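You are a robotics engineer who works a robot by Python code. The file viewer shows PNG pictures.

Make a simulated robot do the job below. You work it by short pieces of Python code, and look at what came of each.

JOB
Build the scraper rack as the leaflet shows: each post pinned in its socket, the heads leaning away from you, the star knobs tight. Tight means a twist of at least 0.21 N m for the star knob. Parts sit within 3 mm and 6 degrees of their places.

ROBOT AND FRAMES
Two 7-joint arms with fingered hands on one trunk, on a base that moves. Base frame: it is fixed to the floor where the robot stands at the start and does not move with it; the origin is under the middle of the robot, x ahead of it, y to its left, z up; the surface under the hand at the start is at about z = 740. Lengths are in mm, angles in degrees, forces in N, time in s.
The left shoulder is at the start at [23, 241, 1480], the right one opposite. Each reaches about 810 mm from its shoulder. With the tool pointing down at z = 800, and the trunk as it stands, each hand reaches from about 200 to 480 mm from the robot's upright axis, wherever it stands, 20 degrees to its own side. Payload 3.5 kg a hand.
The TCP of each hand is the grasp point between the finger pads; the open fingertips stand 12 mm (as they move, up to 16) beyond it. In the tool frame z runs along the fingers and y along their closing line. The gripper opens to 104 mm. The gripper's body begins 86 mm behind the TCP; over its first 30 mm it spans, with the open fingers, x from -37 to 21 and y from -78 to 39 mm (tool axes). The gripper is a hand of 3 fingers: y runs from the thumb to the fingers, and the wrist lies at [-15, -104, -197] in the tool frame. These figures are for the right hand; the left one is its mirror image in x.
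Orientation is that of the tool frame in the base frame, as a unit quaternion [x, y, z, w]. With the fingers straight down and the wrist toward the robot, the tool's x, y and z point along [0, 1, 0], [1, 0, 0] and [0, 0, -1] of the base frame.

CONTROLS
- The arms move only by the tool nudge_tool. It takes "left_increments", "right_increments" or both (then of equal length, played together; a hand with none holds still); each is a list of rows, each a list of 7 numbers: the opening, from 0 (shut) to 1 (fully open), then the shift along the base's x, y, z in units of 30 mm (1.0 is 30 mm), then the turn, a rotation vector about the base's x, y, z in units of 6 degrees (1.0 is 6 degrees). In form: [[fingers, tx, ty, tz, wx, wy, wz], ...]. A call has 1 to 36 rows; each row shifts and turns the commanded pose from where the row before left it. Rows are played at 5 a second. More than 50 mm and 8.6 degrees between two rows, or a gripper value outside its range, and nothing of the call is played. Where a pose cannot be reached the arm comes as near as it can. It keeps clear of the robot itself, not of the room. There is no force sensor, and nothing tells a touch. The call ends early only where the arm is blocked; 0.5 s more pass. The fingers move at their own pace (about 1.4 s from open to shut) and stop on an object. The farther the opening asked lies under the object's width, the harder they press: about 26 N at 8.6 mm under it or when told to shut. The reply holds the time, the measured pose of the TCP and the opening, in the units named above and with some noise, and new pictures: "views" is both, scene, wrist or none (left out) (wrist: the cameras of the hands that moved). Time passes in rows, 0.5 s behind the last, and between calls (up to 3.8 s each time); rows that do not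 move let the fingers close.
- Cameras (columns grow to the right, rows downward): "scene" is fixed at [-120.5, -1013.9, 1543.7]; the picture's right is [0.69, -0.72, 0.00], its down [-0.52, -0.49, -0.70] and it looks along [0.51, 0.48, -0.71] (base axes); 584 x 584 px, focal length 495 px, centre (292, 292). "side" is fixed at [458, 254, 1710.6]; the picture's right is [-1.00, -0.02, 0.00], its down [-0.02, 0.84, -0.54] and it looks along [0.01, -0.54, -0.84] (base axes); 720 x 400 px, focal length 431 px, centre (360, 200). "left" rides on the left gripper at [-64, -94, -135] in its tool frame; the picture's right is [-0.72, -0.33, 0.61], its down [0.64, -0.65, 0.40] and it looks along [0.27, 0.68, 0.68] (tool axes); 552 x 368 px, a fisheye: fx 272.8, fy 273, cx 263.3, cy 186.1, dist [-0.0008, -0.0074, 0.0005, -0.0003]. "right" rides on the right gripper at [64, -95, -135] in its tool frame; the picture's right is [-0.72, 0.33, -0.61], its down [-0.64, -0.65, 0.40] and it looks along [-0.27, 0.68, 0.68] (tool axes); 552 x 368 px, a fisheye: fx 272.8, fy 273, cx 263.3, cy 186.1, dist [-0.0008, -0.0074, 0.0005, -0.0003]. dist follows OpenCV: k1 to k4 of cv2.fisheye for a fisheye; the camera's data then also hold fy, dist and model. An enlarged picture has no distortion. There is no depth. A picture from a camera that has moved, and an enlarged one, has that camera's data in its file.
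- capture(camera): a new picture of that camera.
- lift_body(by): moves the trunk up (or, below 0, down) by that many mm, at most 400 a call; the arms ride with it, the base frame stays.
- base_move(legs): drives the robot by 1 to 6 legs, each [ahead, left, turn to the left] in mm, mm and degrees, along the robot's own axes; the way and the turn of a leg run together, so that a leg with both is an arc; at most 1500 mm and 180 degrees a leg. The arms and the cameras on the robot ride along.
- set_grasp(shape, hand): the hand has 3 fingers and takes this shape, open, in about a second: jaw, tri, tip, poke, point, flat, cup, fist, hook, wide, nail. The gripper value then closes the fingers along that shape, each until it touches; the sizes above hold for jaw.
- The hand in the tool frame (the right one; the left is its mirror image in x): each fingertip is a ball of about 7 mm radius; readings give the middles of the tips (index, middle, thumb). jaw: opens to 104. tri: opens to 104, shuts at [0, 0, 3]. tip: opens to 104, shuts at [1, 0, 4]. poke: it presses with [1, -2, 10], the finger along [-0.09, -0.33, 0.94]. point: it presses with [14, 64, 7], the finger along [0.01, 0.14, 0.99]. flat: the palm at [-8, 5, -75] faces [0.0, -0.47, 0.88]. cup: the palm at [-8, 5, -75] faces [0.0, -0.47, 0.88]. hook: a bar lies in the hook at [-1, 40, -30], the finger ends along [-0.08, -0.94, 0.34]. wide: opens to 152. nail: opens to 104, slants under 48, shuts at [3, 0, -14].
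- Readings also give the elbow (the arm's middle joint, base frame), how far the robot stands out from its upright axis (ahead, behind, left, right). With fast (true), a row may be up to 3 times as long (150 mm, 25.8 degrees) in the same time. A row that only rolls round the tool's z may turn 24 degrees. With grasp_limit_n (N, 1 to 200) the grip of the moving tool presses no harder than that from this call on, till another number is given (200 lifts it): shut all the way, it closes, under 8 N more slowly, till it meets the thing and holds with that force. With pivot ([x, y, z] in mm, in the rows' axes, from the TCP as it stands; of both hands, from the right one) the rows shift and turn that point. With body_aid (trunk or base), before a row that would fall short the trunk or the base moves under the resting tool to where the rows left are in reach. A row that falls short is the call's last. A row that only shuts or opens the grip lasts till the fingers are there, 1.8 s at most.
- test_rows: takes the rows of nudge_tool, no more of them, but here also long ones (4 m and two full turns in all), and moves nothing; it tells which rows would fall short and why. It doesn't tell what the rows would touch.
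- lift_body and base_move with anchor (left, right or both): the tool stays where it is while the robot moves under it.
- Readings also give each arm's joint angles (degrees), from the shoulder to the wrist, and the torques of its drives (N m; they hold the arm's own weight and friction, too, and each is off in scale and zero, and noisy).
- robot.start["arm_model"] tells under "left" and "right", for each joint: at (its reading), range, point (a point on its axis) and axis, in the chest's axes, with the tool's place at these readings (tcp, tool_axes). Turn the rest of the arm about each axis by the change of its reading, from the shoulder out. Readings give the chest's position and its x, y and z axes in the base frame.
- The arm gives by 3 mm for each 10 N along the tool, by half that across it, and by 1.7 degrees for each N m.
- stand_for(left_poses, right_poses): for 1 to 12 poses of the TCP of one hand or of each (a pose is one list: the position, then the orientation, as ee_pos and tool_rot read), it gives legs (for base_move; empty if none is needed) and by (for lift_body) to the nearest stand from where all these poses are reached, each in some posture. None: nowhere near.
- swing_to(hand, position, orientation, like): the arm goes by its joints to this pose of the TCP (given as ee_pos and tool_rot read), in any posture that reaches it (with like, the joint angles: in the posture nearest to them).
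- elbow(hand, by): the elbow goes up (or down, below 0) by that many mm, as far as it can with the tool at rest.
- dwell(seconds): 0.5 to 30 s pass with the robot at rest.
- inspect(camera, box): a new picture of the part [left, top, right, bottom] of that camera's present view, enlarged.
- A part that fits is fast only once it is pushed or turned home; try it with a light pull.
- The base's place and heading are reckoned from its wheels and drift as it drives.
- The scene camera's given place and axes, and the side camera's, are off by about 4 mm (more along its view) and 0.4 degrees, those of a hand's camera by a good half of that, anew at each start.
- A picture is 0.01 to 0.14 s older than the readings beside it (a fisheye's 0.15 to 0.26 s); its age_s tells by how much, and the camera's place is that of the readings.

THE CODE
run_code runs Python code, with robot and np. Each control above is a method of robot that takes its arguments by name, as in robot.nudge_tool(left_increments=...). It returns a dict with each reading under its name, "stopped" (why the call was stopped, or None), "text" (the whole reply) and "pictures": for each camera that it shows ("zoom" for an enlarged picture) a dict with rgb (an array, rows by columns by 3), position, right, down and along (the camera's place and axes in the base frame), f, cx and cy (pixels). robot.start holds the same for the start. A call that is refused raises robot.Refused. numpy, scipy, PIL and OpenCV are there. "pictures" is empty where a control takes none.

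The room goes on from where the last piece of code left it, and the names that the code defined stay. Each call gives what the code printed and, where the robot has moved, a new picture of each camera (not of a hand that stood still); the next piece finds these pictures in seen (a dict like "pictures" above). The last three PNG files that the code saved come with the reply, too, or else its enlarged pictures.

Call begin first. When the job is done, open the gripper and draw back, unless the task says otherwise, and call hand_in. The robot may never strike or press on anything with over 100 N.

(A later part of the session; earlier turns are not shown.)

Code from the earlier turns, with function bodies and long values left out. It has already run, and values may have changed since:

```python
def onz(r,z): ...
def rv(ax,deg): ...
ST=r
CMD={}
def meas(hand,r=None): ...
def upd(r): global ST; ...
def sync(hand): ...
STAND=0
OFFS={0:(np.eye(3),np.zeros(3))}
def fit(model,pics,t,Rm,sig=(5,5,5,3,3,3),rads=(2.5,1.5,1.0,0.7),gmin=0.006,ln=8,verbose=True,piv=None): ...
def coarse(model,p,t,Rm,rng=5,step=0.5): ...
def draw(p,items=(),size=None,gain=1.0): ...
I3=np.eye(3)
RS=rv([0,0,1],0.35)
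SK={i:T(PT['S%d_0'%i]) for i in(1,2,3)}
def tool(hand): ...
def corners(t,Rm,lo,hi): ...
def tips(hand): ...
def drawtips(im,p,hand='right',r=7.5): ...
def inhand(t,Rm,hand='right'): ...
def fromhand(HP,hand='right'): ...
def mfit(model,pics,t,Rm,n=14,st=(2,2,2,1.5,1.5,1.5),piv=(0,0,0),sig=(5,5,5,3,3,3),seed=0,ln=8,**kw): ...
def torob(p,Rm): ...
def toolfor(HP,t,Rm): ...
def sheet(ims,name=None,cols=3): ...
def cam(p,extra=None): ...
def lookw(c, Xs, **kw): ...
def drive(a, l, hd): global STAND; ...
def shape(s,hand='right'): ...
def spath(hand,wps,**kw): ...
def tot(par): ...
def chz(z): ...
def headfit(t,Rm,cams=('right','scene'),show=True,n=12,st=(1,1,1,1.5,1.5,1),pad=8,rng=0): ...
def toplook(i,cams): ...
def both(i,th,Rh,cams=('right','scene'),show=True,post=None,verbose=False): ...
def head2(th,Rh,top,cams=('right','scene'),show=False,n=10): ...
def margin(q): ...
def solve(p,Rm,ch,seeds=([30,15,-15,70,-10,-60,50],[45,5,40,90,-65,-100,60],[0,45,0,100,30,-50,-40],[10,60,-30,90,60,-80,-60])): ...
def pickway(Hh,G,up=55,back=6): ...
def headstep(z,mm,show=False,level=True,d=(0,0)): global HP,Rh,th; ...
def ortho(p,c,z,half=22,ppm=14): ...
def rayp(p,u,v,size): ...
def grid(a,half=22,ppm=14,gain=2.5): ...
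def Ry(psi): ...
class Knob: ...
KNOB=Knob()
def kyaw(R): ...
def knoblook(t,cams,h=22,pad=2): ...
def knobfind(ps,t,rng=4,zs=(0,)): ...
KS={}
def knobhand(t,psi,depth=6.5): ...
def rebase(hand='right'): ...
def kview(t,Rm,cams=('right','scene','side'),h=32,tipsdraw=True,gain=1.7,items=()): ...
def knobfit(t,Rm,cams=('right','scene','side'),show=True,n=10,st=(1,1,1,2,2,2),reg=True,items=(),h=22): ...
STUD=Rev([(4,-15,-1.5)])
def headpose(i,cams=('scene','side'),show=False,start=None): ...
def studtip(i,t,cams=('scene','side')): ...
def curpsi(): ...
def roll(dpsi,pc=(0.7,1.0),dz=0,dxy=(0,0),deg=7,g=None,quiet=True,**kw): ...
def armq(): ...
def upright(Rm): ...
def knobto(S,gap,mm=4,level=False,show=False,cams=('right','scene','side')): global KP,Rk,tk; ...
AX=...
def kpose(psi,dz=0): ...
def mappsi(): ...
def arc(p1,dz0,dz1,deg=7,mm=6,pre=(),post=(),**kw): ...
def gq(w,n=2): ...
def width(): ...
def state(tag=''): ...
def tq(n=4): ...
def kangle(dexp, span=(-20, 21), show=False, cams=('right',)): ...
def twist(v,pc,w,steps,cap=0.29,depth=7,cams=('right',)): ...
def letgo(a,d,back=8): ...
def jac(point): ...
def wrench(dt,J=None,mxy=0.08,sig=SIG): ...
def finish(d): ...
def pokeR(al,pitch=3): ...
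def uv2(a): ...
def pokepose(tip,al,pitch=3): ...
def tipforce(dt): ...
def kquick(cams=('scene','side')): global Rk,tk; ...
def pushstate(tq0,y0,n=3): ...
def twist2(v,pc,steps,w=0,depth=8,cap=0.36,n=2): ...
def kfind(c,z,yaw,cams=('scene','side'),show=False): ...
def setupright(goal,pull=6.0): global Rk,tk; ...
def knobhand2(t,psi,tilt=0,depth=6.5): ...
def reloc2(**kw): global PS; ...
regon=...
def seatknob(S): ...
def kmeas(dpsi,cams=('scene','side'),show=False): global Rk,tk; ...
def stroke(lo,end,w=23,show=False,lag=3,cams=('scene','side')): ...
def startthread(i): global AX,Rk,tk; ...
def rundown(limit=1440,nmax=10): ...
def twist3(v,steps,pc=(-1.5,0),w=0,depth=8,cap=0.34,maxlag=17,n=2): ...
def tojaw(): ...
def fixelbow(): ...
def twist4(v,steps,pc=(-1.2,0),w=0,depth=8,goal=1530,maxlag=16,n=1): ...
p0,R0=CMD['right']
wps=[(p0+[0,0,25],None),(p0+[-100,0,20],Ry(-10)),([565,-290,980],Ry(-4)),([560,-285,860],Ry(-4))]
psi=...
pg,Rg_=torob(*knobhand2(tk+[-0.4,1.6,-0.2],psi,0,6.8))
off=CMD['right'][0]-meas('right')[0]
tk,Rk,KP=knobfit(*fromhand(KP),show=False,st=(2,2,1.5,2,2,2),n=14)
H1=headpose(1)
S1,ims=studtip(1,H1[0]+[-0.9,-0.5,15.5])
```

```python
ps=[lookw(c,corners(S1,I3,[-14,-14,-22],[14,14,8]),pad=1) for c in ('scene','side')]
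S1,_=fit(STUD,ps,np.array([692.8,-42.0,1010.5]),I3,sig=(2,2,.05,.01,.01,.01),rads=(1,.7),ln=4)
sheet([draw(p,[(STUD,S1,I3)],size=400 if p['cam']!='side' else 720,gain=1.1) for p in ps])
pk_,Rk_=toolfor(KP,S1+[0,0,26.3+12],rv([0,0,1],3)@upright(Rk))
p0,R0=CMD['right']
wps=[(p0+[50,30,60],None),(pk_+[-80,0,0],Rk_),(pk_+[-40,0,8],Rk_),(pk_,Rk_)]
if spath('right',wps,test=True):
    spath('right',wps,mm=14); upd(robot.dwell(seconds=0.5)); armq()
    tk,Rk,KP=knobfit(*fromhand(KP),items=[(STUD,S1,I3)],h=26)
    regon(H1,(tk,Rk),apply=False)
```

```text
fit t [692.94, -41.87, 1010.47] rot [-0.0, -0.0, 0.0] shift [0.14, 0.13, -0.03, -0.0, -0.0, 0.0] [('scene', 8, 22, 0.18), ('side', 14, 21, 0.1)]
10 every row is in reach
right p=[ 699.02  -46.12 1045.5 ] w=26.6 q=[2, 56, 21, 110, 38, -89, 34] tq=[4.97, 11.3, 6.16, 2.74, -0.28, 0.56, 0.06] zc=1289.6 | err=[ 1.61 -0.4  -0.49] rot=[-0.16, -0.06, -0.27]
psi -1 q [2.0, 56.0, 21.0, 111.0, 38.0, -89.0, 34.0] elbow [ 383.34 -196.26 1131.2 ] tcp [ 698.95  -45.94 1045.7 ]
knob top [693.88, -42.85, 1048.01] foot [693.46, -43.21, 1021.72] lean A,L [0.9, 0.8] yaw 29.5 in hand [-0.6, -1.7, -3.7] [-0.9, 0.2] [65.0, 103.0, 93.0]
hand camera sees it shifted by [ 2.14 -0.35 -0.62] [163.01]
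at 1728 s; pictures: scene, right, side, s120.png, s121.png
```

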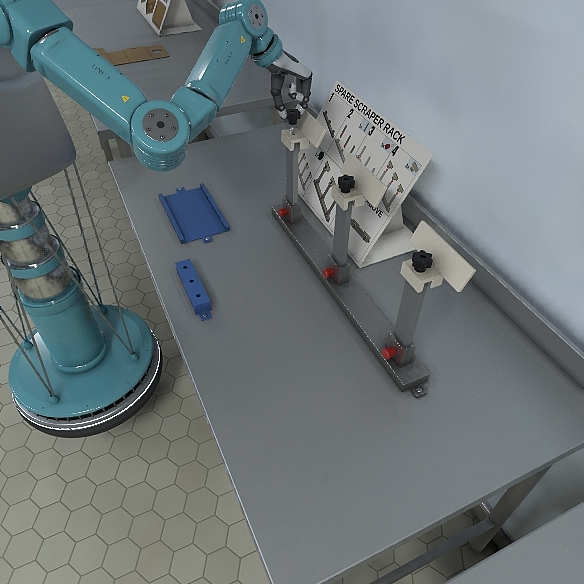

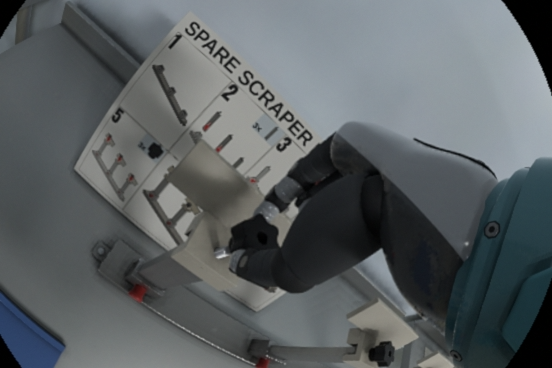

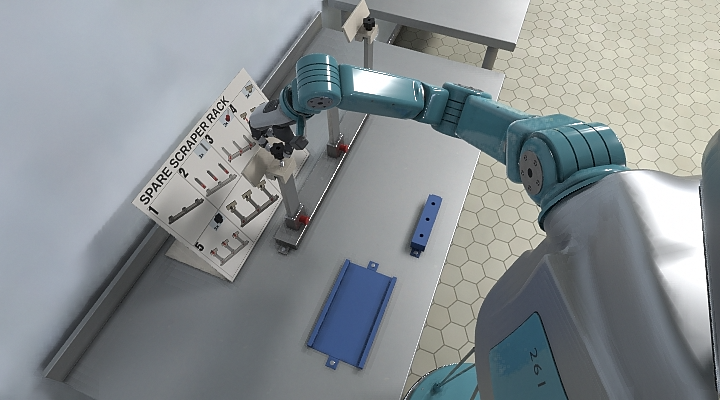

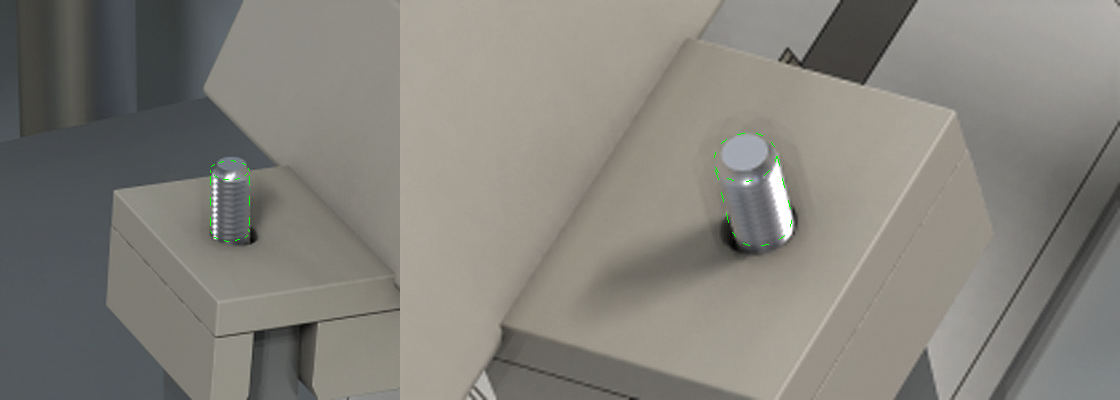

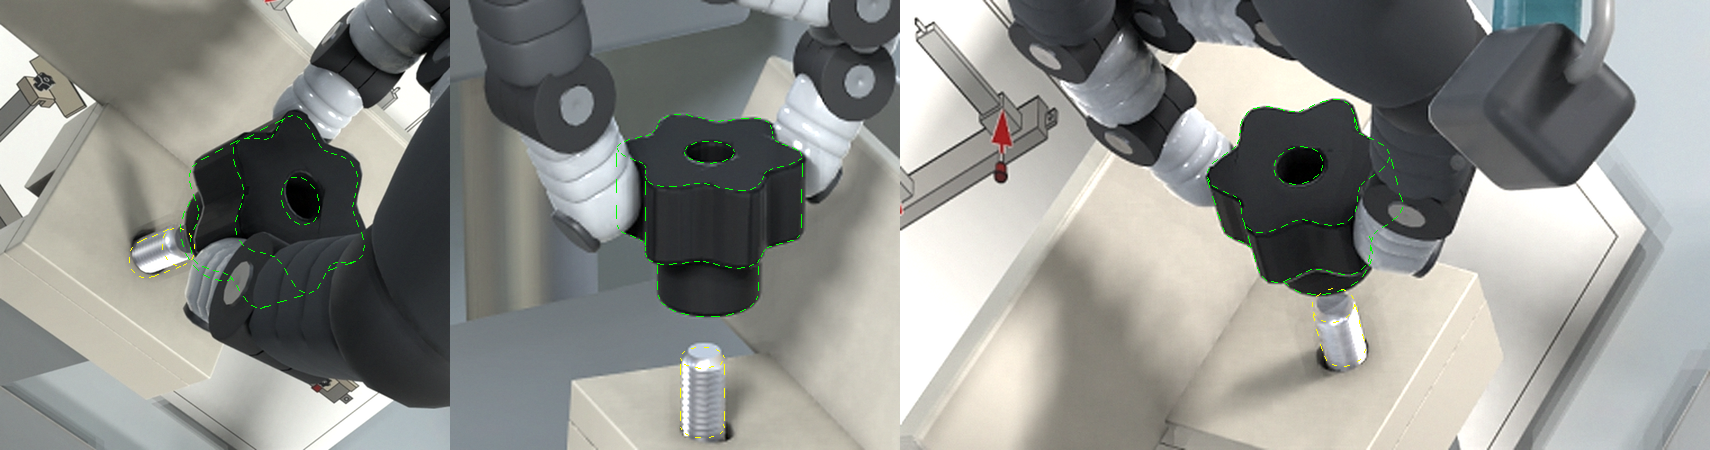

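```python
Ro,to=OFFS[STAND]; OFFS[STAND]=(Ro,to-np.array([1.7,-0.3,-0.3])); KP=inhand(tk,Rk)
S1=S1+[0.1,-0.1,0]
e=seatknob(S1)
ps=kview(tk,Rk,tipsdraw=False)
```

```text
right p=[ 697.01  -44.01 1037.5 ] w=25.7 q=[2, 56, 21, 111, 38, -88, 34] tq=[4.89, 11.19, 6.07, 2.68, -0.2, 0.47, 0.02] zc=1289.6 | err=[ 0.    0.46 -0.24] rot=[0.09, -0.1, -0.27]
knob top [693.08, -41.71, 1040.3] foot [692.31, -42.16, 1014.02] lean A,L [1.7, 1.0] yaw 25.4 in hand [-1.7, 1.2, -3.9] [-0.7, 1.0] [66.0, 104.0, 92.0]
  foot - tip [-0.73, -0.2, 3.55]
right p=[ 698.39  -43.15 1032.1 ] w=25.7 q=[2, 55, 20, 110, 37, -87, 34] tq=[5.57, 11.43, 5.95, 2.4, -0.25, 0.53, 0.03] zc=1289.6 | err=[ 0.65  1.14 -0.09] rot=[0.16, 0.0, -0.11]
knob top [694.44, -41.89, 1034.76] foot [693.51, -42.29, 1008.48] lean A,L [2.0, 0.9] yaw 27.4 in hand [-2.8, 1.0, -3.5] [-0.8, 1.3] [80.0, 105.0, 91.0]
  foot - tip [0.47, -0.32, -1.99]
right p=[ 698.39  -43.69 1029.5 ] w=26.4 q=[1, 55, 20, 110, 37, -87, 34] tq=[5.2, 11.25, 6.02, 2.7, -0.2, 0.46, 0.01] zc=1289.6 | err=[1.11 0.27 1.33] rot=[0.09, -0.1, -0.27]
knob top [693.39, -42.12, 1031.31] foot [692.48, -42.27, 1005.03] lean A,L [2.0, 0.3] yaw 30.8 in hand [-2.4, 0.0, -2.7] [-1.4, 1.2] [77.0, 102.0, 93.0]
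  foot - tip [-0.56, -0.31, -5.44]
right p=[ 698.58  -43.61 1024.3 ] w=26.5 q=[1, 55, 20, 110, 36, -86, 34] tq=[4.79, 11.02, 6.03, 2.93, -0.16, 0.48, 0.03] zc=1289.6 | err=[0.74 0.04 0.69] rot=[0.09, -0.1, -0.27]
knob top [694.27, -41.28, 1026.58] foot [693.37, -41.72, 1000.29] lean A,L [2.0, 1.0] yaw 28.6 in hand [-1.3, 0.9, -3.5] [-0.7, 1.1] [61.0, 103.0, 92.0]
  foot - tip [0.33, 0.24, -10.17]
right p=[ 699.02  -43.65 1023.4 ] w=26.5 q=[1, 54, 20, 110, 36, -86, 34] tq=[4.44, 10.61, 5.43, 2.52, -0.04, 0.33, 0.02] zc=1289.7 | err=[1.52 0.24 2.12] rot=[0.12, -0.26, -0.27]
knob top [693.88, -41.54, 1025.21] foot [693.68, -41.54, 998.91] lean A,L [0.4, 0.0] yaw 28.7 in hand [-2.0, -0.0, -2.9] [-1.7, -0.1] [74.0, 102.0, 92.0]
  foot - tip [0.64, 0.42, -11.55]
right p=[ 696.94  -43.82 1022.8 ] w=26.5 q=[1, 54, 20, 110, 36, -86, 34] tq=[3.36, 9.49, 4.82, 2.33, 0.07, 0.16, 0.04] zc=1289.7 | err=[0.08 0.48 2.46] rot=[0.22, -0.32, -0.27]
knob top [692.94, -41.33, 1025.22] foot [692.86, -41.34, 998.92] lean A,L [0.2, 0.0] yaw 28.7 in hand [-1.5, 1.1, -3.5] [-1.6, -0.3] [68.0, 103.0, 92.0]
  foot - tip [-0.18, 0.63, -11.55]
at 1738 s; pictures: scene, right, side, s122.png
```

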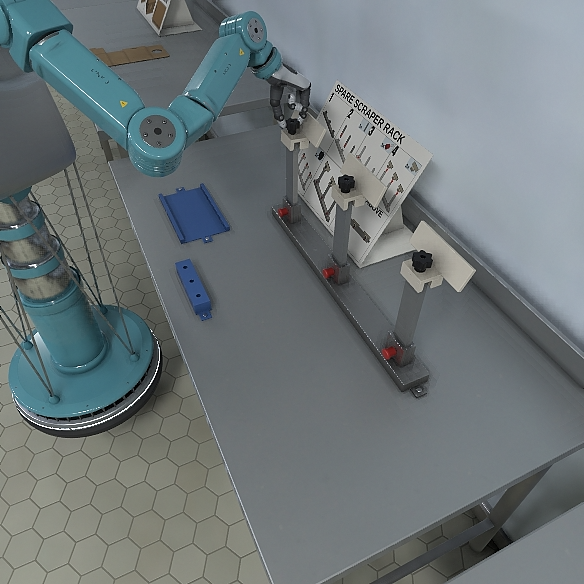

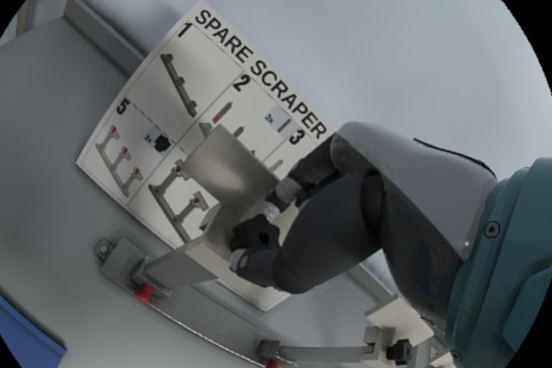

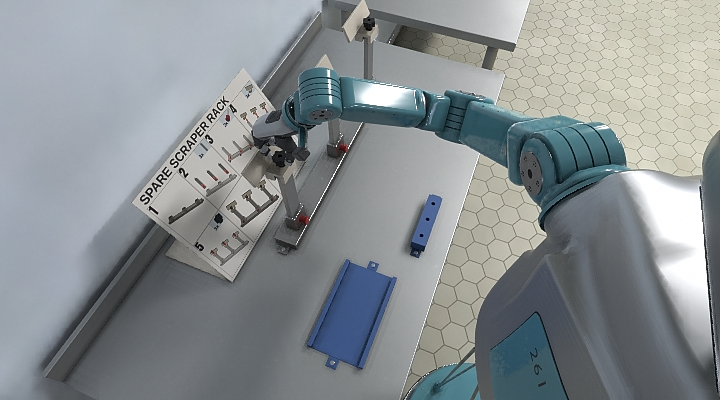

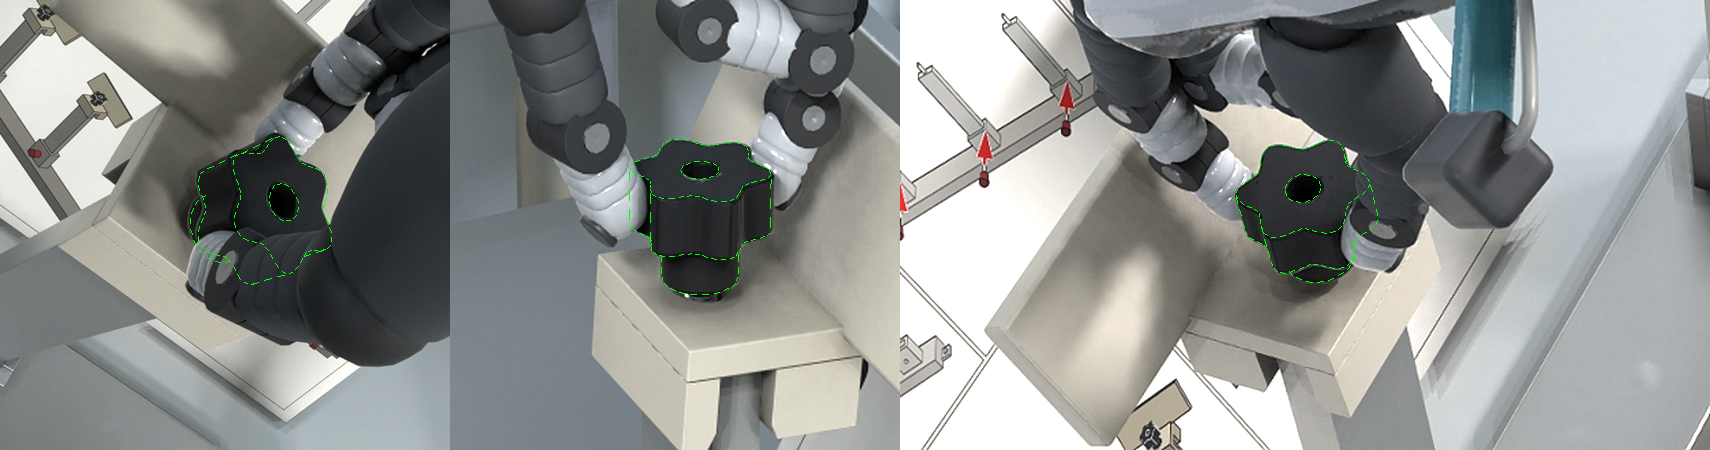

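```python
def stroke(lo,end,w=23,show=False,lag=3,cams=('scene','side')):
    v=lo+(AX['yaw']+30-lo)%60; amp=v-end
    arc(v,17,15,pre=[kpose(mappsi(),17)],post=[kpose(v,0)])
    gq(30); gq(w); state('closed')
    arc(v-amp-lag,0,-amp/360*1.25,deg=6)
    gq(29); gq(36); arc(12,17,17,pre=[kpose(mappsi(),17)])
    d=kmeas(-amp,show=show,cams=cams)
    if ST['right_joint angles'][1]>64: upd(robot.elbow(hand='right',by=-35))
    if np.linalg.norm(CMD['right'][0]-meas('right')[0])>2.2: sync('right')
    return amp-d
spath('right',[(CMD['right'][0]+[0,0,1.0],None)],mm=1.5,quiet=True)
y0=kyaw(Rk); roll(-36,pc=KP[0][:2]*0.9,dz=-0.15,deg=5,quiet=False); gq(29); gq(37)
AX=dict(c=SK[1][:2]+[1.8,0.3],ztop=tk[2],corr=np.array([0.,0,0]),pc=np.array([0.8,0.0,0]),depth=6.0,turned=0.,yaw=y0)
spath('right',[(CMD['right'][0]+[0,0,18],None)],mm=5,quiet=True); upd(robot.dwell(seconds=0.5)); sync('right')
arc(12,17,17); kmeas(-36)
for k in range(2):
    d=stroke(60,-35,show=k==1)
    if d>20: break
```

```text
right p=[ 698.94  -42.07 1020.9 ] w=26.5 q=[17, 49, 6, 107, 16, -108, 64] tq=[6.07, 8.61, 4.34, 2.62, -0.15, 0.01, 0.06] zc=1289.7 | err=[ 1.11  1.92 -0.29] rot=[-0.03, 0.1, -0.27]
knob [691.72, -41.68, 1025.11] lean [0.1, -0.2] yaw 55.7 step 32.9 total 33 [103.0, 102.0]
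closed psi 85.6 axis in hand [1.6, -0.7, -3.4] tips [[-0.2, 20.7, 2.5], [0.2, -20.3, 2.9]] tq [6.99, 12.46, 5.44, 2.67, 0.69, 0.12, 0.03] q [23, 62, 7, 70, 91, -92, -69]
knob [693.92, -42.43, 1024.73] lean [0.5, -0.1] yaw 54.2 step 121.5 total 154 [105.0, 101.0]
closed psi 84.1 axis in hand [1.6, 0.4, -2.9] tips [[0.3, 19.7, 3.6], [0.3, -20.7, 2.8]] tq [6.62, 12.9, 5.57, 2.4, 0.57, 0.26, 0.01] q [21, 64, 7, 71, 92, -90, -68]
knob [691.25, -42.23, 1024.25] lean [0.1, 0.0] yaw 53.3 step 121.0 total 275 [106.0, 98.0]
at 1778 s; pictures: scene, right, side, s123.png
```

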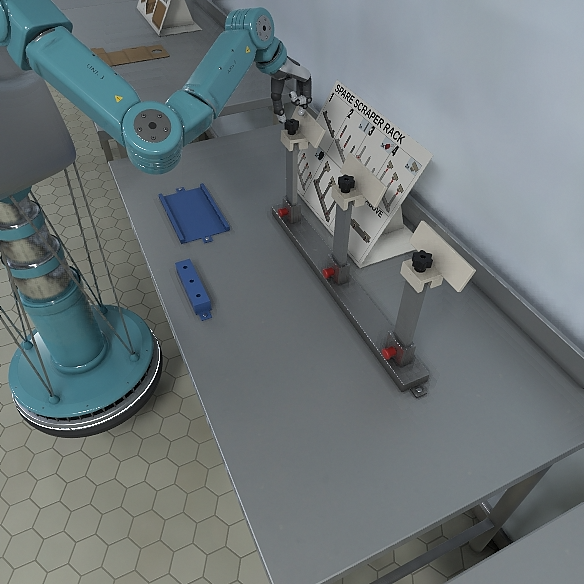

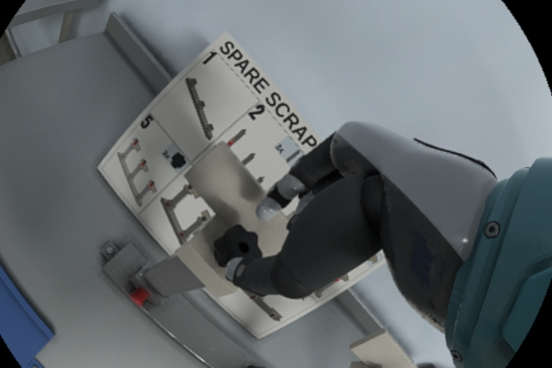

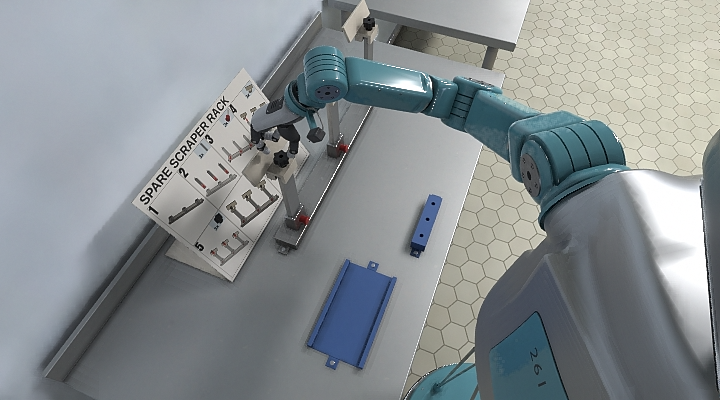

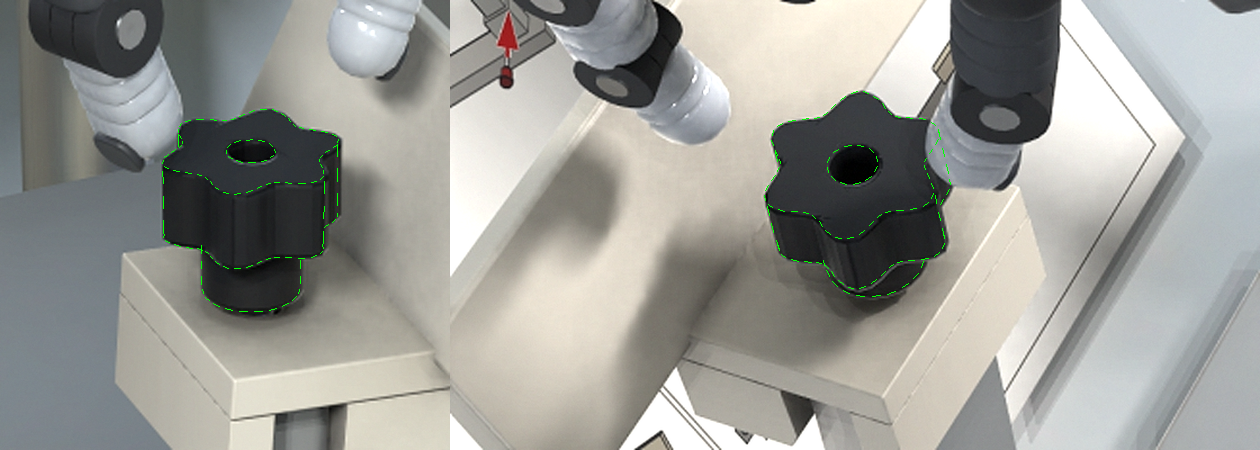

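```python
rundown(nmax=11)
H1=headpose(1,start=(H1[0]+[tk[0]-H1[0][0],0,0],rv([0,1,0],1)@RS),show=True); armq()
```

```text
closed psi 83.0 axis in hand [0.7, -0.3, -3.4] tips [[1.1, 20.5, 4.1], [-0.1, -18.8, 3.2]] tq [6.14, 13.03, 6.17, 2.77, 0.73, 0.2, 0.06] q [20, 64, 7, 71, 93, -88, -67]
knob [695.4, -42.46, 1023.88] lean [1.1, -0.0] yaw 53.8 step 119.5 total 395 [104.0, 99.0]
closed psi 83.8 axis in hand [0.5, -1.1, -2.0] tips [[-0.4, 19.5, 4.1], [-0.2, -19.7, 3.4]] tq [6.7, 13.48, 6.36, 2.49, 0.66, 0.48, -0.01] q [20, 65, 5, 71, 95, -88, -67]
knob [691.3, -42.16, 1023.41] lean [-0.1, -0.1] yaw 52.5 step 121.3 total 516 [105.0, 97.0]
closed psi 82.4 axis in hand [1.0, -0.6, -1.3] tips [[0.0, 17.5, 4.1], [0.2, -20.2, 3.2]] tq [5.93, 13.0, 6.11, 2.38, 0.66, 0.14, 0.05] q [19, 67, 4, 72, 96, -85, -66]
knob [694.3, -42.42, 1023.06] lean [0.7, 0.0] yaw 53.3 step 119.2 total 635 [105.0, 99.0]
closed psi 83.0 axis in hand [2.6, -1.2, -2.1] tips [[0.7, 19.8, 3.9], [0.2, -21.0, 2.8]] tq [6.47, 13.25, 5.97, 2.06, 0.55, 0.12, 0.02] q [20, 68, 0, 71, 98, -84, -67]
knob [694.03, -42.27, 1022.66] lean [0.6, -0.1] yaw 58.9 step 114.4 total 750 [102.0, 101.0]
closed psi 88.6 axis in hand [2.3, 0.0, -3.3] tips [[0.2, 20.0, 4.0], [0.2, -21.6, 2.4]] tq [6.91, 12.49, 5.76, 2.34, 0.65, 0.14, -0.02] q [26, 64, 0, 67, 94, -91, -73]
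knob [693.57, -42.02, 1022.22] lean [0.4, -0.1] yaw 58.1 step 120.8 total 871 [103.0, 102.0]
closed psi 88.0 axis in hand [-0.9, -0.4, -2.6] tips [[1.3, 18.7, 4.3], [-0.1, -20.9, 3.2]] tq [6.91, 13.3, 5.91, 2.58, 0.64, 0.15, 0.03] q [24, 66, 1, 69, 96, -90, -72]
knob [691.6, -41.77, 1021.72] lean [-0.1, -0.1] yaw 52.4 step 125.7 total 996 [105.0, 100.0]
closed psi 82.3 axis in hand [-0.3, 1.6, -0.2] tips [[-0.5, 21.0, 4.3], [0.4, -20.8, 2.7]] tq [6.29, 13.03, 6.15, 1.92, 0.55, 0.22, 0.0] q [18, 69, 2, 73, 99, -83, -66]
knob [691.31, -41.87, 1021.32] lean [-0.1, -0.1] yaw 54.6 step 117.8 total 1114 [105.0, 101.0]
closed psi 84.3 axis in hand [2.1, -0.6, -1.5] tips [[1.0, 18.4, 4.4], [-0.1, -19.9, 2.4]] tq [6.14, 12.8, 6.02, 2.53, 0.64, 0.18, 0.05] q [21, 65, 4, 71, 94, -88, -68]
knob [693.76, -42.42, 1020.97] lean [0.5, 0.1] yaw 52.8 step 121.8 total 1236 [104.0, 99.0]
closed psi 82.3 axis in hand [0.1, -1.1, -0.1] tips [[1.3, 19.9, 4.2], [0.4, -20.1, 3.5]] tq [5.73, 12.76, 6.05, 2.3, 0.58, 0.26, 0.0] q [18, 66, 5, 72, 95, -86, -66]
knob [691.3, -42.13, 1020.5] lean [0.0, -0.1] yaw 53.6 step 119.1 total 1355 [105.0, 99.0]
closed psi 83.3 axis in hand [2.2, -1.5, -0.1] tips [[1.0, 20.1, 3.9], [0.1, -20.5, 3.0]] tq [6.41, 13.52, 6.09, 2.42, 0.69, 0.16, 0.06] q [20, 67, 3, 72, 96, -85, -67]
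knob [692.95, -42.31, 1020.22] lean [0.2, -0.1] yaw 4.0 step 109.6 total 1465 [99.0, 99.0]
head 1 [693.0, -42.44, 994.38] rot [-0.58, 0.16, -1.55] [87.0, 91.0]
psi 11 q [-3.0, 57.0, 26.0, 108.0, 47.0, -80.0, 22.0] elbow [ 371.27 -207.11 1133.6 ] tcp [ 699.12  -45.55 1038.2 ]
at 1935 s; pictures: scene, side, s124.png
```

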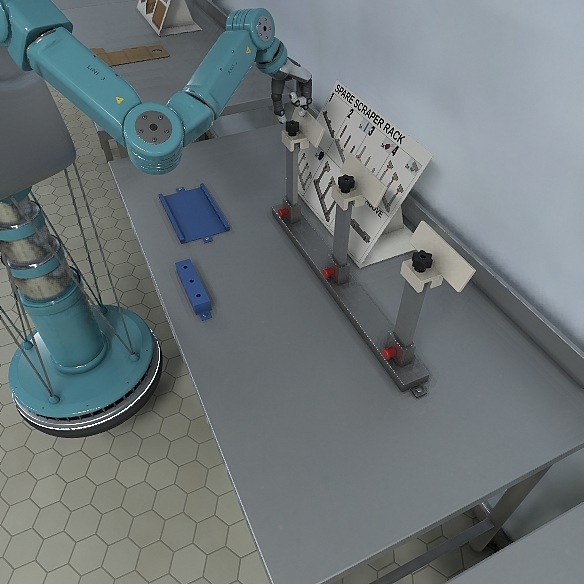

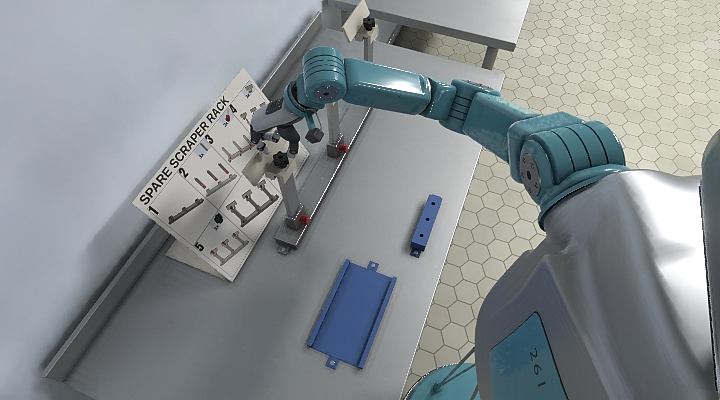

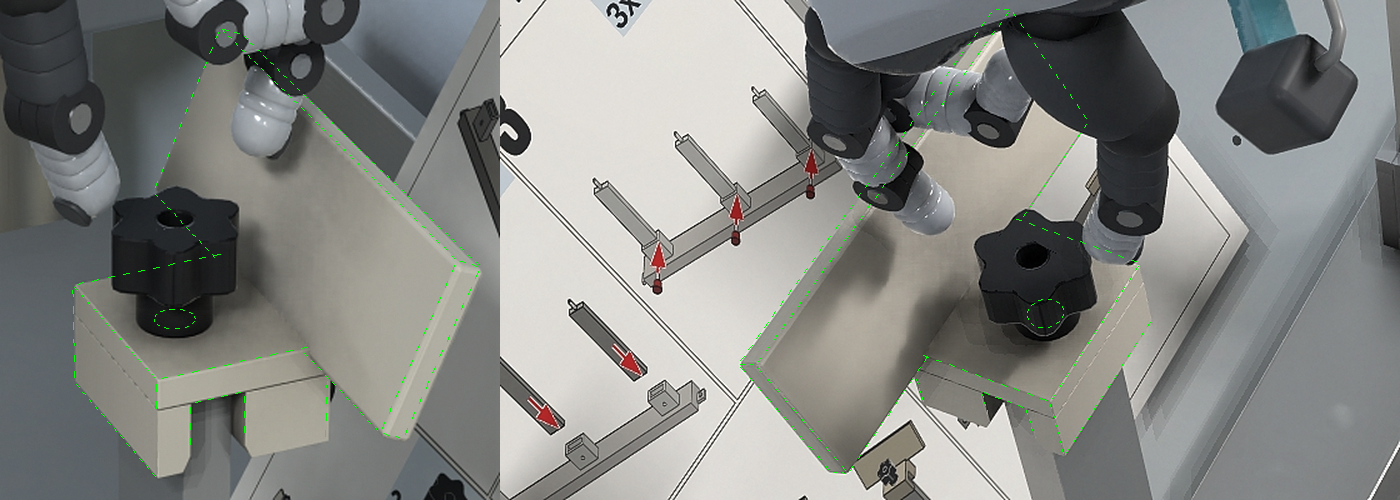

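```python
tojaw()
AX['c']=np.array([695.0,-42.1])
v=70+(AX['yaw']+30-70)%60
print(v)
twist4(v,(14,21,26,31,36,41),maxlag=27,goal=1528)
```

```text
right p=[ 695.95  -47.87 1070.5 ] w=97.6 q=[-2, 60, 28, 110, 50, -84, 23] tq=[4.58, 11.78, 6.23, 2.34, -0.11, 0.58, 0.02] zc=1289.5 | err=[-1.97 -1.54 -0.2 ] rot=[-0.2, 0.11, 0.0]
[[5.2, 57.9, 3.1], [-10.9, 52.4, 4.9], [0.1, -59.3, 1.5]]
94.04401619100051
axis in hand by its camera [ 0.68 -2.04 -4.  ] yaw seen 0.0
open psi 94.1 axis in hand [-4.1, 2.6, -3.4] tips [[5.7, 27.2, 3.9], [0.4, -28.5, 2.8]] tq [7.28, 12.91, 5.42, 2.37, 0.59, -0.01, -0.03] q [28, 63, 1, 65, 92, -96, -79]
0 knob -0.5 (total 1464) in hand [-2.6  1.5 -2.7] [[6.3, 17.9, 4.4], [-11.0, 20.0, 3.6], [-0.2, -17.9, 3.6]] 23.6 J7 0.000
14 knob 4.0 (total 1469) in hand [-4.  -0.2 -1.7] [[6.4, 17.6, 3.1], [-11.0, 20.0, 3.6], [-1.7, -19.0, 2.4]] 22.8 J7 0.090
21 knob 11.8 (total 1476) in hand [-2.9  1.5 -1.5] [[6.3, 18.4, 4.6], [-11.0, 20.0, 3.6], [-1.5, -18.0, 2.6]] 22.0 J7 0.100
26 knob 20.5 (total 1485) in hand [-4.6  1.7 -2.4] [[6.3, 18.4, 4.6], [-10.7, 20.2, 2.9], [0.0, -18.2, 3.3]] 22.1 J7 0.130
31 knob 25.6 (total 1490) in hand [-4.4  1.4 -1.5] [[6.3, 18.4, 4.6], [-11.2, 20.0, 4.8], [0.0, -18.2, 3.3]] 22.1 J7 0.120
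36 knob 27.2 (total 1492) in hand [-3.8  2.7 -2.3] [[5.6, 17.1, 4.1], [-11.2, 20.0, 4.8], [-0.9, -19.1, 3.1]] 22.1 J7 0.140
41 knob 30.5 (total 1495) in hand [-4.   2.1 -2.1] [[5.6, 17.1, 4.1], [-11.2, 20.0, 4.8], [-0.9, -19.1, 3.1]] 22.1 J7 0.130
against the released arm: F [ 1.11 -1.33  0.62] M [-0.  0.] clockwise twist 0.258 +- 0.051 res [-0.05  0.26 -0.13 -0.05  0.03  0.02  0.  ]
knob [694.8, -41.89, 1020.17] lean [0.6, -0.1] yaw 33.5 step 30.5 total 1495 [102.0, 84.0]
psi -21 q [11.0, 49.0, 17.0, 112.0, 23.0, -100.0, 48.0] elbow [ 393.38 -160.21 1099.8 ] tcp [ 698.05  -46.93 1042.1 ]
at 1973 s; pictures: scene, right, side, s125.png
```

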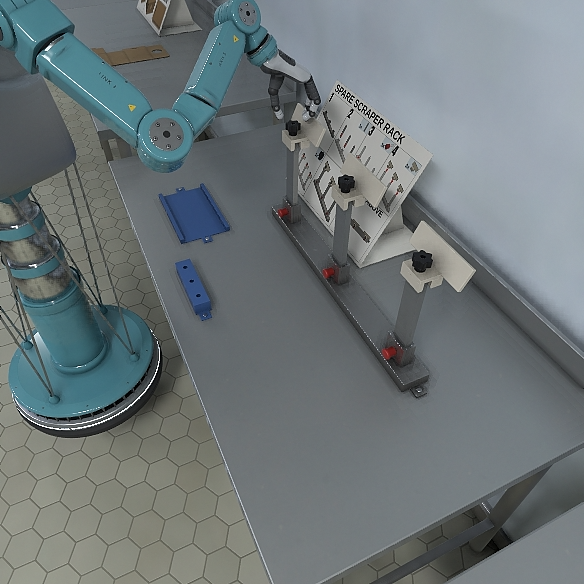

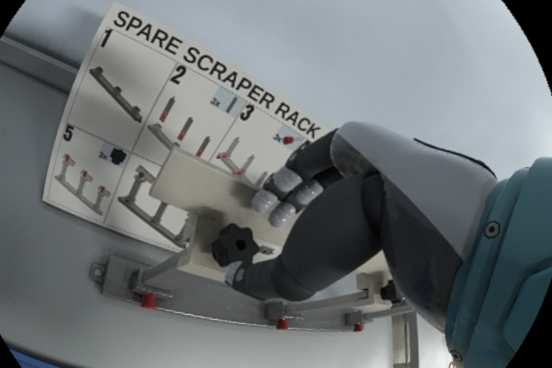

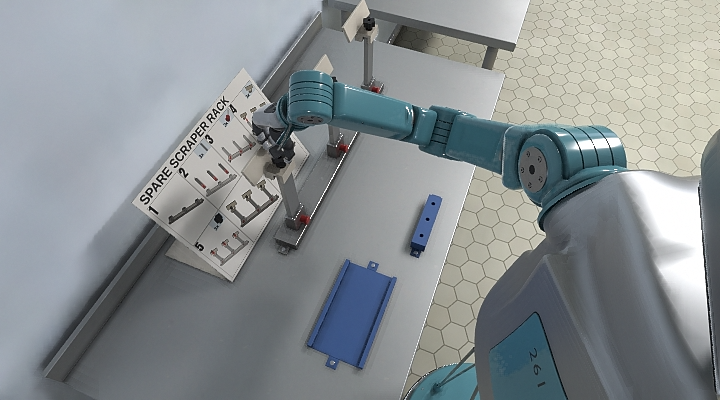

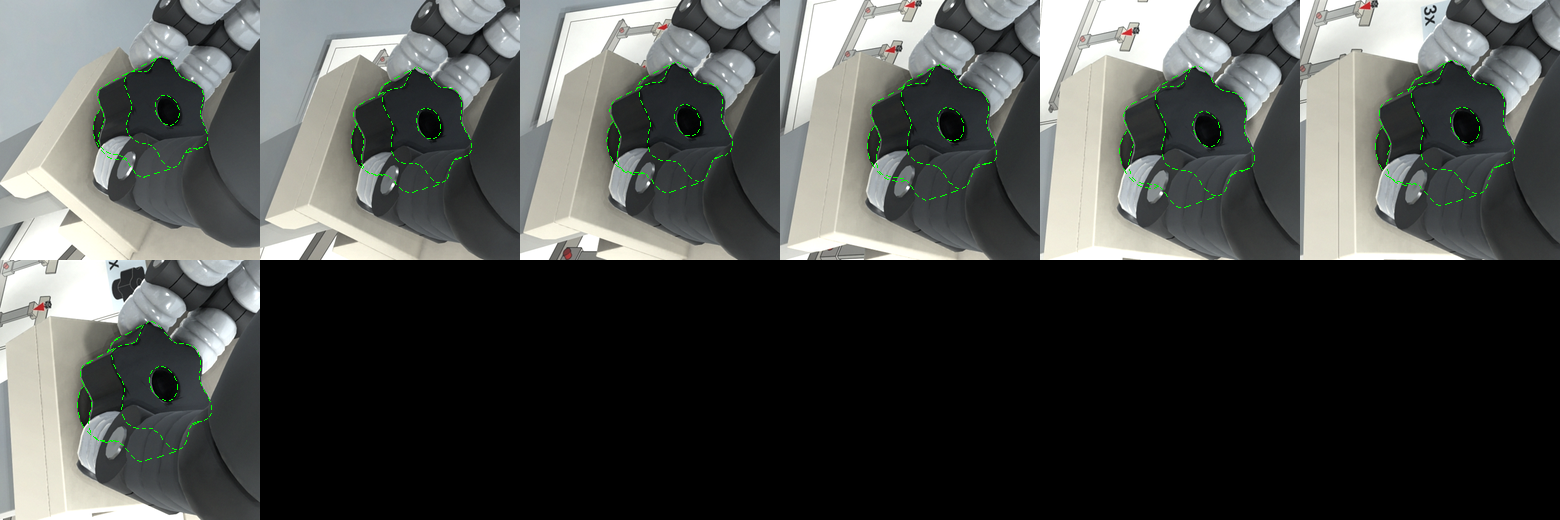

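```python
AX['c']=np.array([695.2,-42.0])
v=70+(AX['yaw']+30-70)%60
print(v,AX)
twist4(v,(14,21,26,31,36,41),maxlag=27,goal=1524)
```

```text
123.5207808814084 {'c': array([695.2, -42. ]), 'ztop': np.float64(1020.1673067617947), 'corr': array([0., 0., 0.]), 'pc': array([-1.2,  0. ,  0. ]), 'depth': 8, 'turned': 1495.140483526553, 'yaw': -26.479219118591605}
axis in hand by its camera [ 2.29 -2.09 -5.16] yaw seen 0.4
open psi 123.4 axis in hand [-3.0, 0.3, -5.2] tips [[6.5, 28.6, 4.2], [-0.3, -28.0, 2.9]] tq [8.52, 8.72, 4.3, 2.83, 0.53, -0.22, 0.04] q [56, 58, -24, 42, 87, -111, -112]
0 knob 0.6 (total 1496) in hand [-1.7 -1.9 -4.8] [[6.4, 19.3, 4.5], [-12.0, 19.5, 4.2], [1.6, -19.0, 3.1]] 22.7 J7 -0.040
14 knob 0.3 (total 1495) in hand [-2.   2.1 -4.4] [[7.7, 17.3, 4.4], [-10.5, 20.3, 4.3], [-1.4, -19.5, 3.3]] 21.0 J7 0.060
21 knob 7.9 (total 1503) in hand [-3.9  1.1 -4.9] [[5.7, 19.2, 3.9], [-10.5, 20.3, 4.3], [-1.4, -18.8, 3.1]] 20.8 J7 0.180
26 knob 13.5 (total 1509) in hand [-4.7  1.8 -5.4] [[5.7, 19.2, 3.9], [-11.0, 18.7, 4.3], [0.6, -19.5, 2.9]] 20.8 J7 0.190
31 knob 16.9 (total 1512) in hand [-3.6  1.2 -4.7] [[5.7, 19.2, 3.9], [-11.0, 18.7, 4.3], [0.6, -19.5, 2.9]] 20.8 J7 0.180
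36 knob 19.2 (total 1514) in hand [-4.9  3.  -5.1] [[5.7, 19.2, 3.9], [-10.8, 20.2, 4.3], [0.1, -18.7, 2.6]] 20.8 J7 0.180
41 knob 17.6 (total 1513) in hand [-6.2 -7.2 -4.5] [[3.5, 8.0, 0.8], [-11.0, 12.8, 2.7], [12.4, 5.6, -4.5]] 12.0 J7 -0.250
against the released arm: F [  3.03 -10.93   1.67] M [-0.  0.] clockwise twist 0.047 +- 0.049 res [ 0.63  0.13 -0.57 -0.04 -0.02 -0.02  0.01]
knob [694.52, -41.75, 1020.13] lean [0.7, -0.1] yaw 16.1 step 17.4 total 1513 [106.0, 78.0]
psi -21 q [-19.0, 92.0, 13.0, 111.0, 50.0, -73.0, 84.0] elbow [ 415.8  -228.11 1287.8 ] tcp [ 702.76  -44.98 1039.8 ]
at 2011 s; pictures: scene, side, s126.png
```

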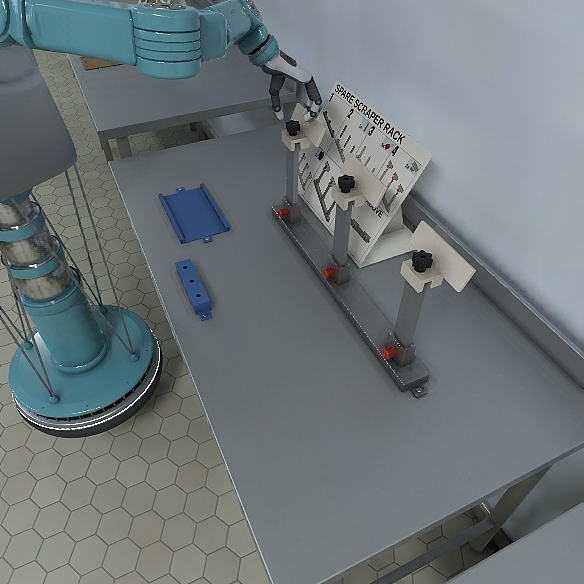

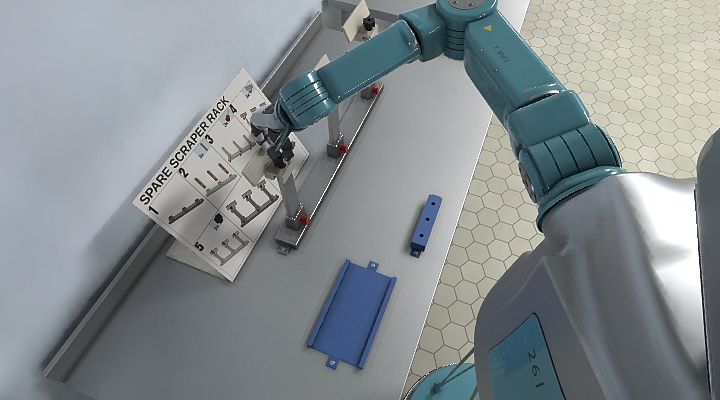

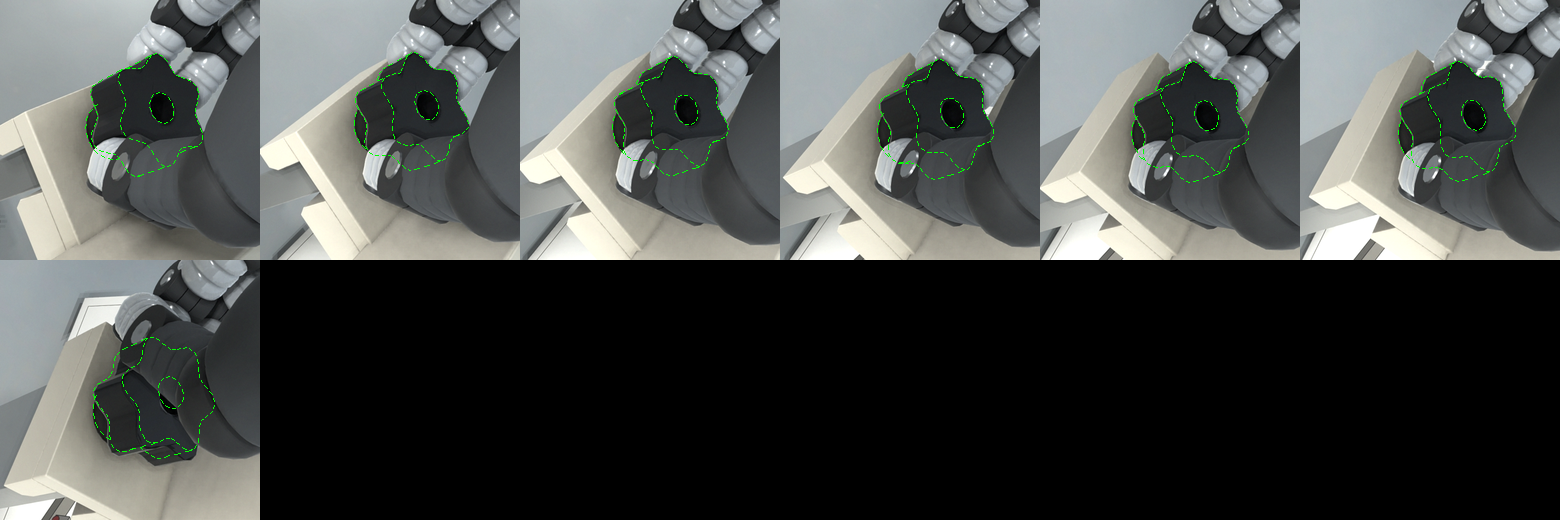

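```python
sync('right')
spath('right',[kpose(-20,40)],quiet=True)
arc(30,40,40)
armq()
upd(robot.elbow(hand='right',by=-120)); sync('right'); armq()
```

```text
psi 29 q [-19.0, 71.0, 34.0, 103.0, 71.0, -66.0, 6.0] elbow [ 374.29 -242.23 1200.1 ] tcp [ 698.82  -45.88 1057.5 ]
psi 29 q [13.0, 44.0, 34.0, 103.0, 49.0, -95.0, -11.0] elbow [ 394.   -148.91 1088.3 ] tcp [ 698.79  -44.71 1057.3 ]
at 2016 s; pictures: scene, right, side
```

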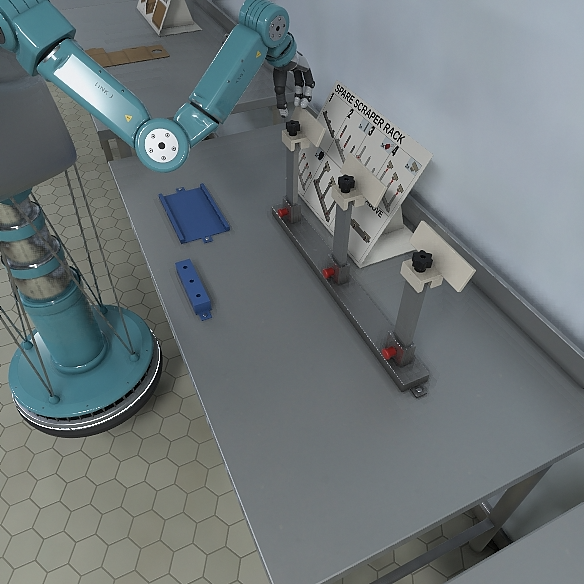

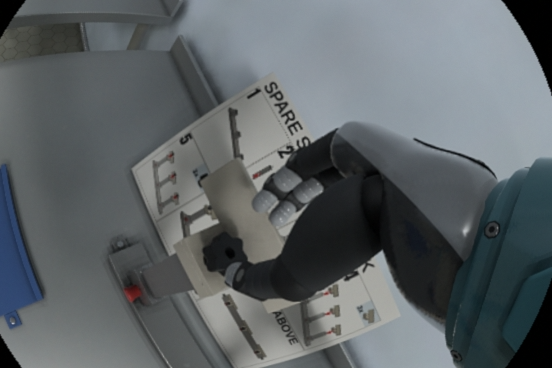

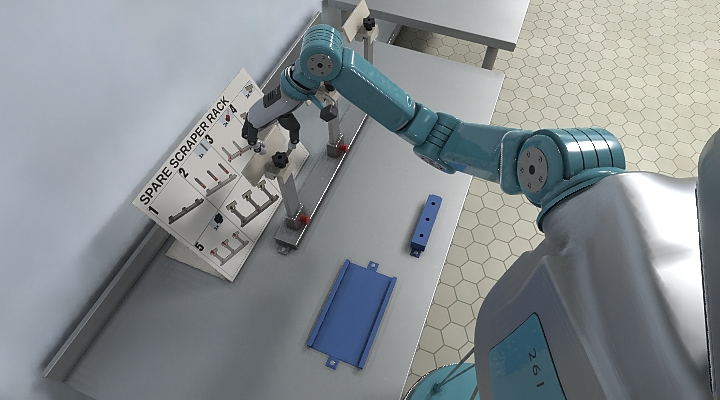

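```python
AX['c']=np.array([695.0,-42.0])
v=70+(AX['yaw']+30-70)%60
print(v,AX)
twist4(v,(14,20,25,29),maxlag=22,goal=1524)
```

```text
106.14727698723043 {'c': array([695., -42.]), 'ztop': np.float64(1020.1318866507556), 'corr': array([0., 0., 0.]), 'pc': array([-1.2,  0. ,  0. ]), 'depth': 8, 'turned': 1512.513987420731, 'yaw': -43.85272301276957}
axis in hand by its camera [ 0.91 -2.   -3.71] yaw seen 0.0
open psi 105.7 axis in hand [-2.2, 2.6, -3.5] tips [[5.9, 27.8, 4.2], [-1.0, -28.5, 3.1]] tq [7.33, 11.41, 5.0, 2.86, 0.65, -0.09, -0.01] q [40, 60, -6, 56, 88, -105, -91]
0 knob 0.4 (total 1513) in hand [-3.1  2.2 -3.6] [[5.6, 18.0, 2.7], [-10.8, 20.0, 5.1], [-0.9, -19.0, 3.2]] 23.3 J7 0.000
14 knob 2.8 (total 1515) in hand [-4.5  1.1 -3.6] [[7.4, 16.0, 3.6], [-10.2, 21.1, 3.9], [-3.0, -19.1, 3.3]] 21.6 J7 0.070
20 knob -0.9 (total 1512) in hand [-7.  -1.1 -5.6] [[5.3, 9.2, 0.8], [-10.2, 12.6, 2.5], [11.5, 4.7, -4.9]] 18.0 J7 -0.170
against the released arm: F [  6.05 -10.1    1.75] M [0. 0.] clockwise twist 0.054 +- 0.049 res [ 0.04 -0.09  0.08 -0.09  0.   -0.02 -0.  ]
knob [694.58, -41.61, 1020.16] lean [0.7, -0.2] yaw 23.3 step -7.2 total 1505 [106.0, 81.0]
psi -21 q [8.0, 56.0, 13.0, 112.0, 29.0, -98.0, 56.0] elbow [ 399.83 -185.18 1127.  ] tcp [ 700.01  -45.09 1041.2 ]
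at 2044 s; pictures: scene, right, side, s127.png
```

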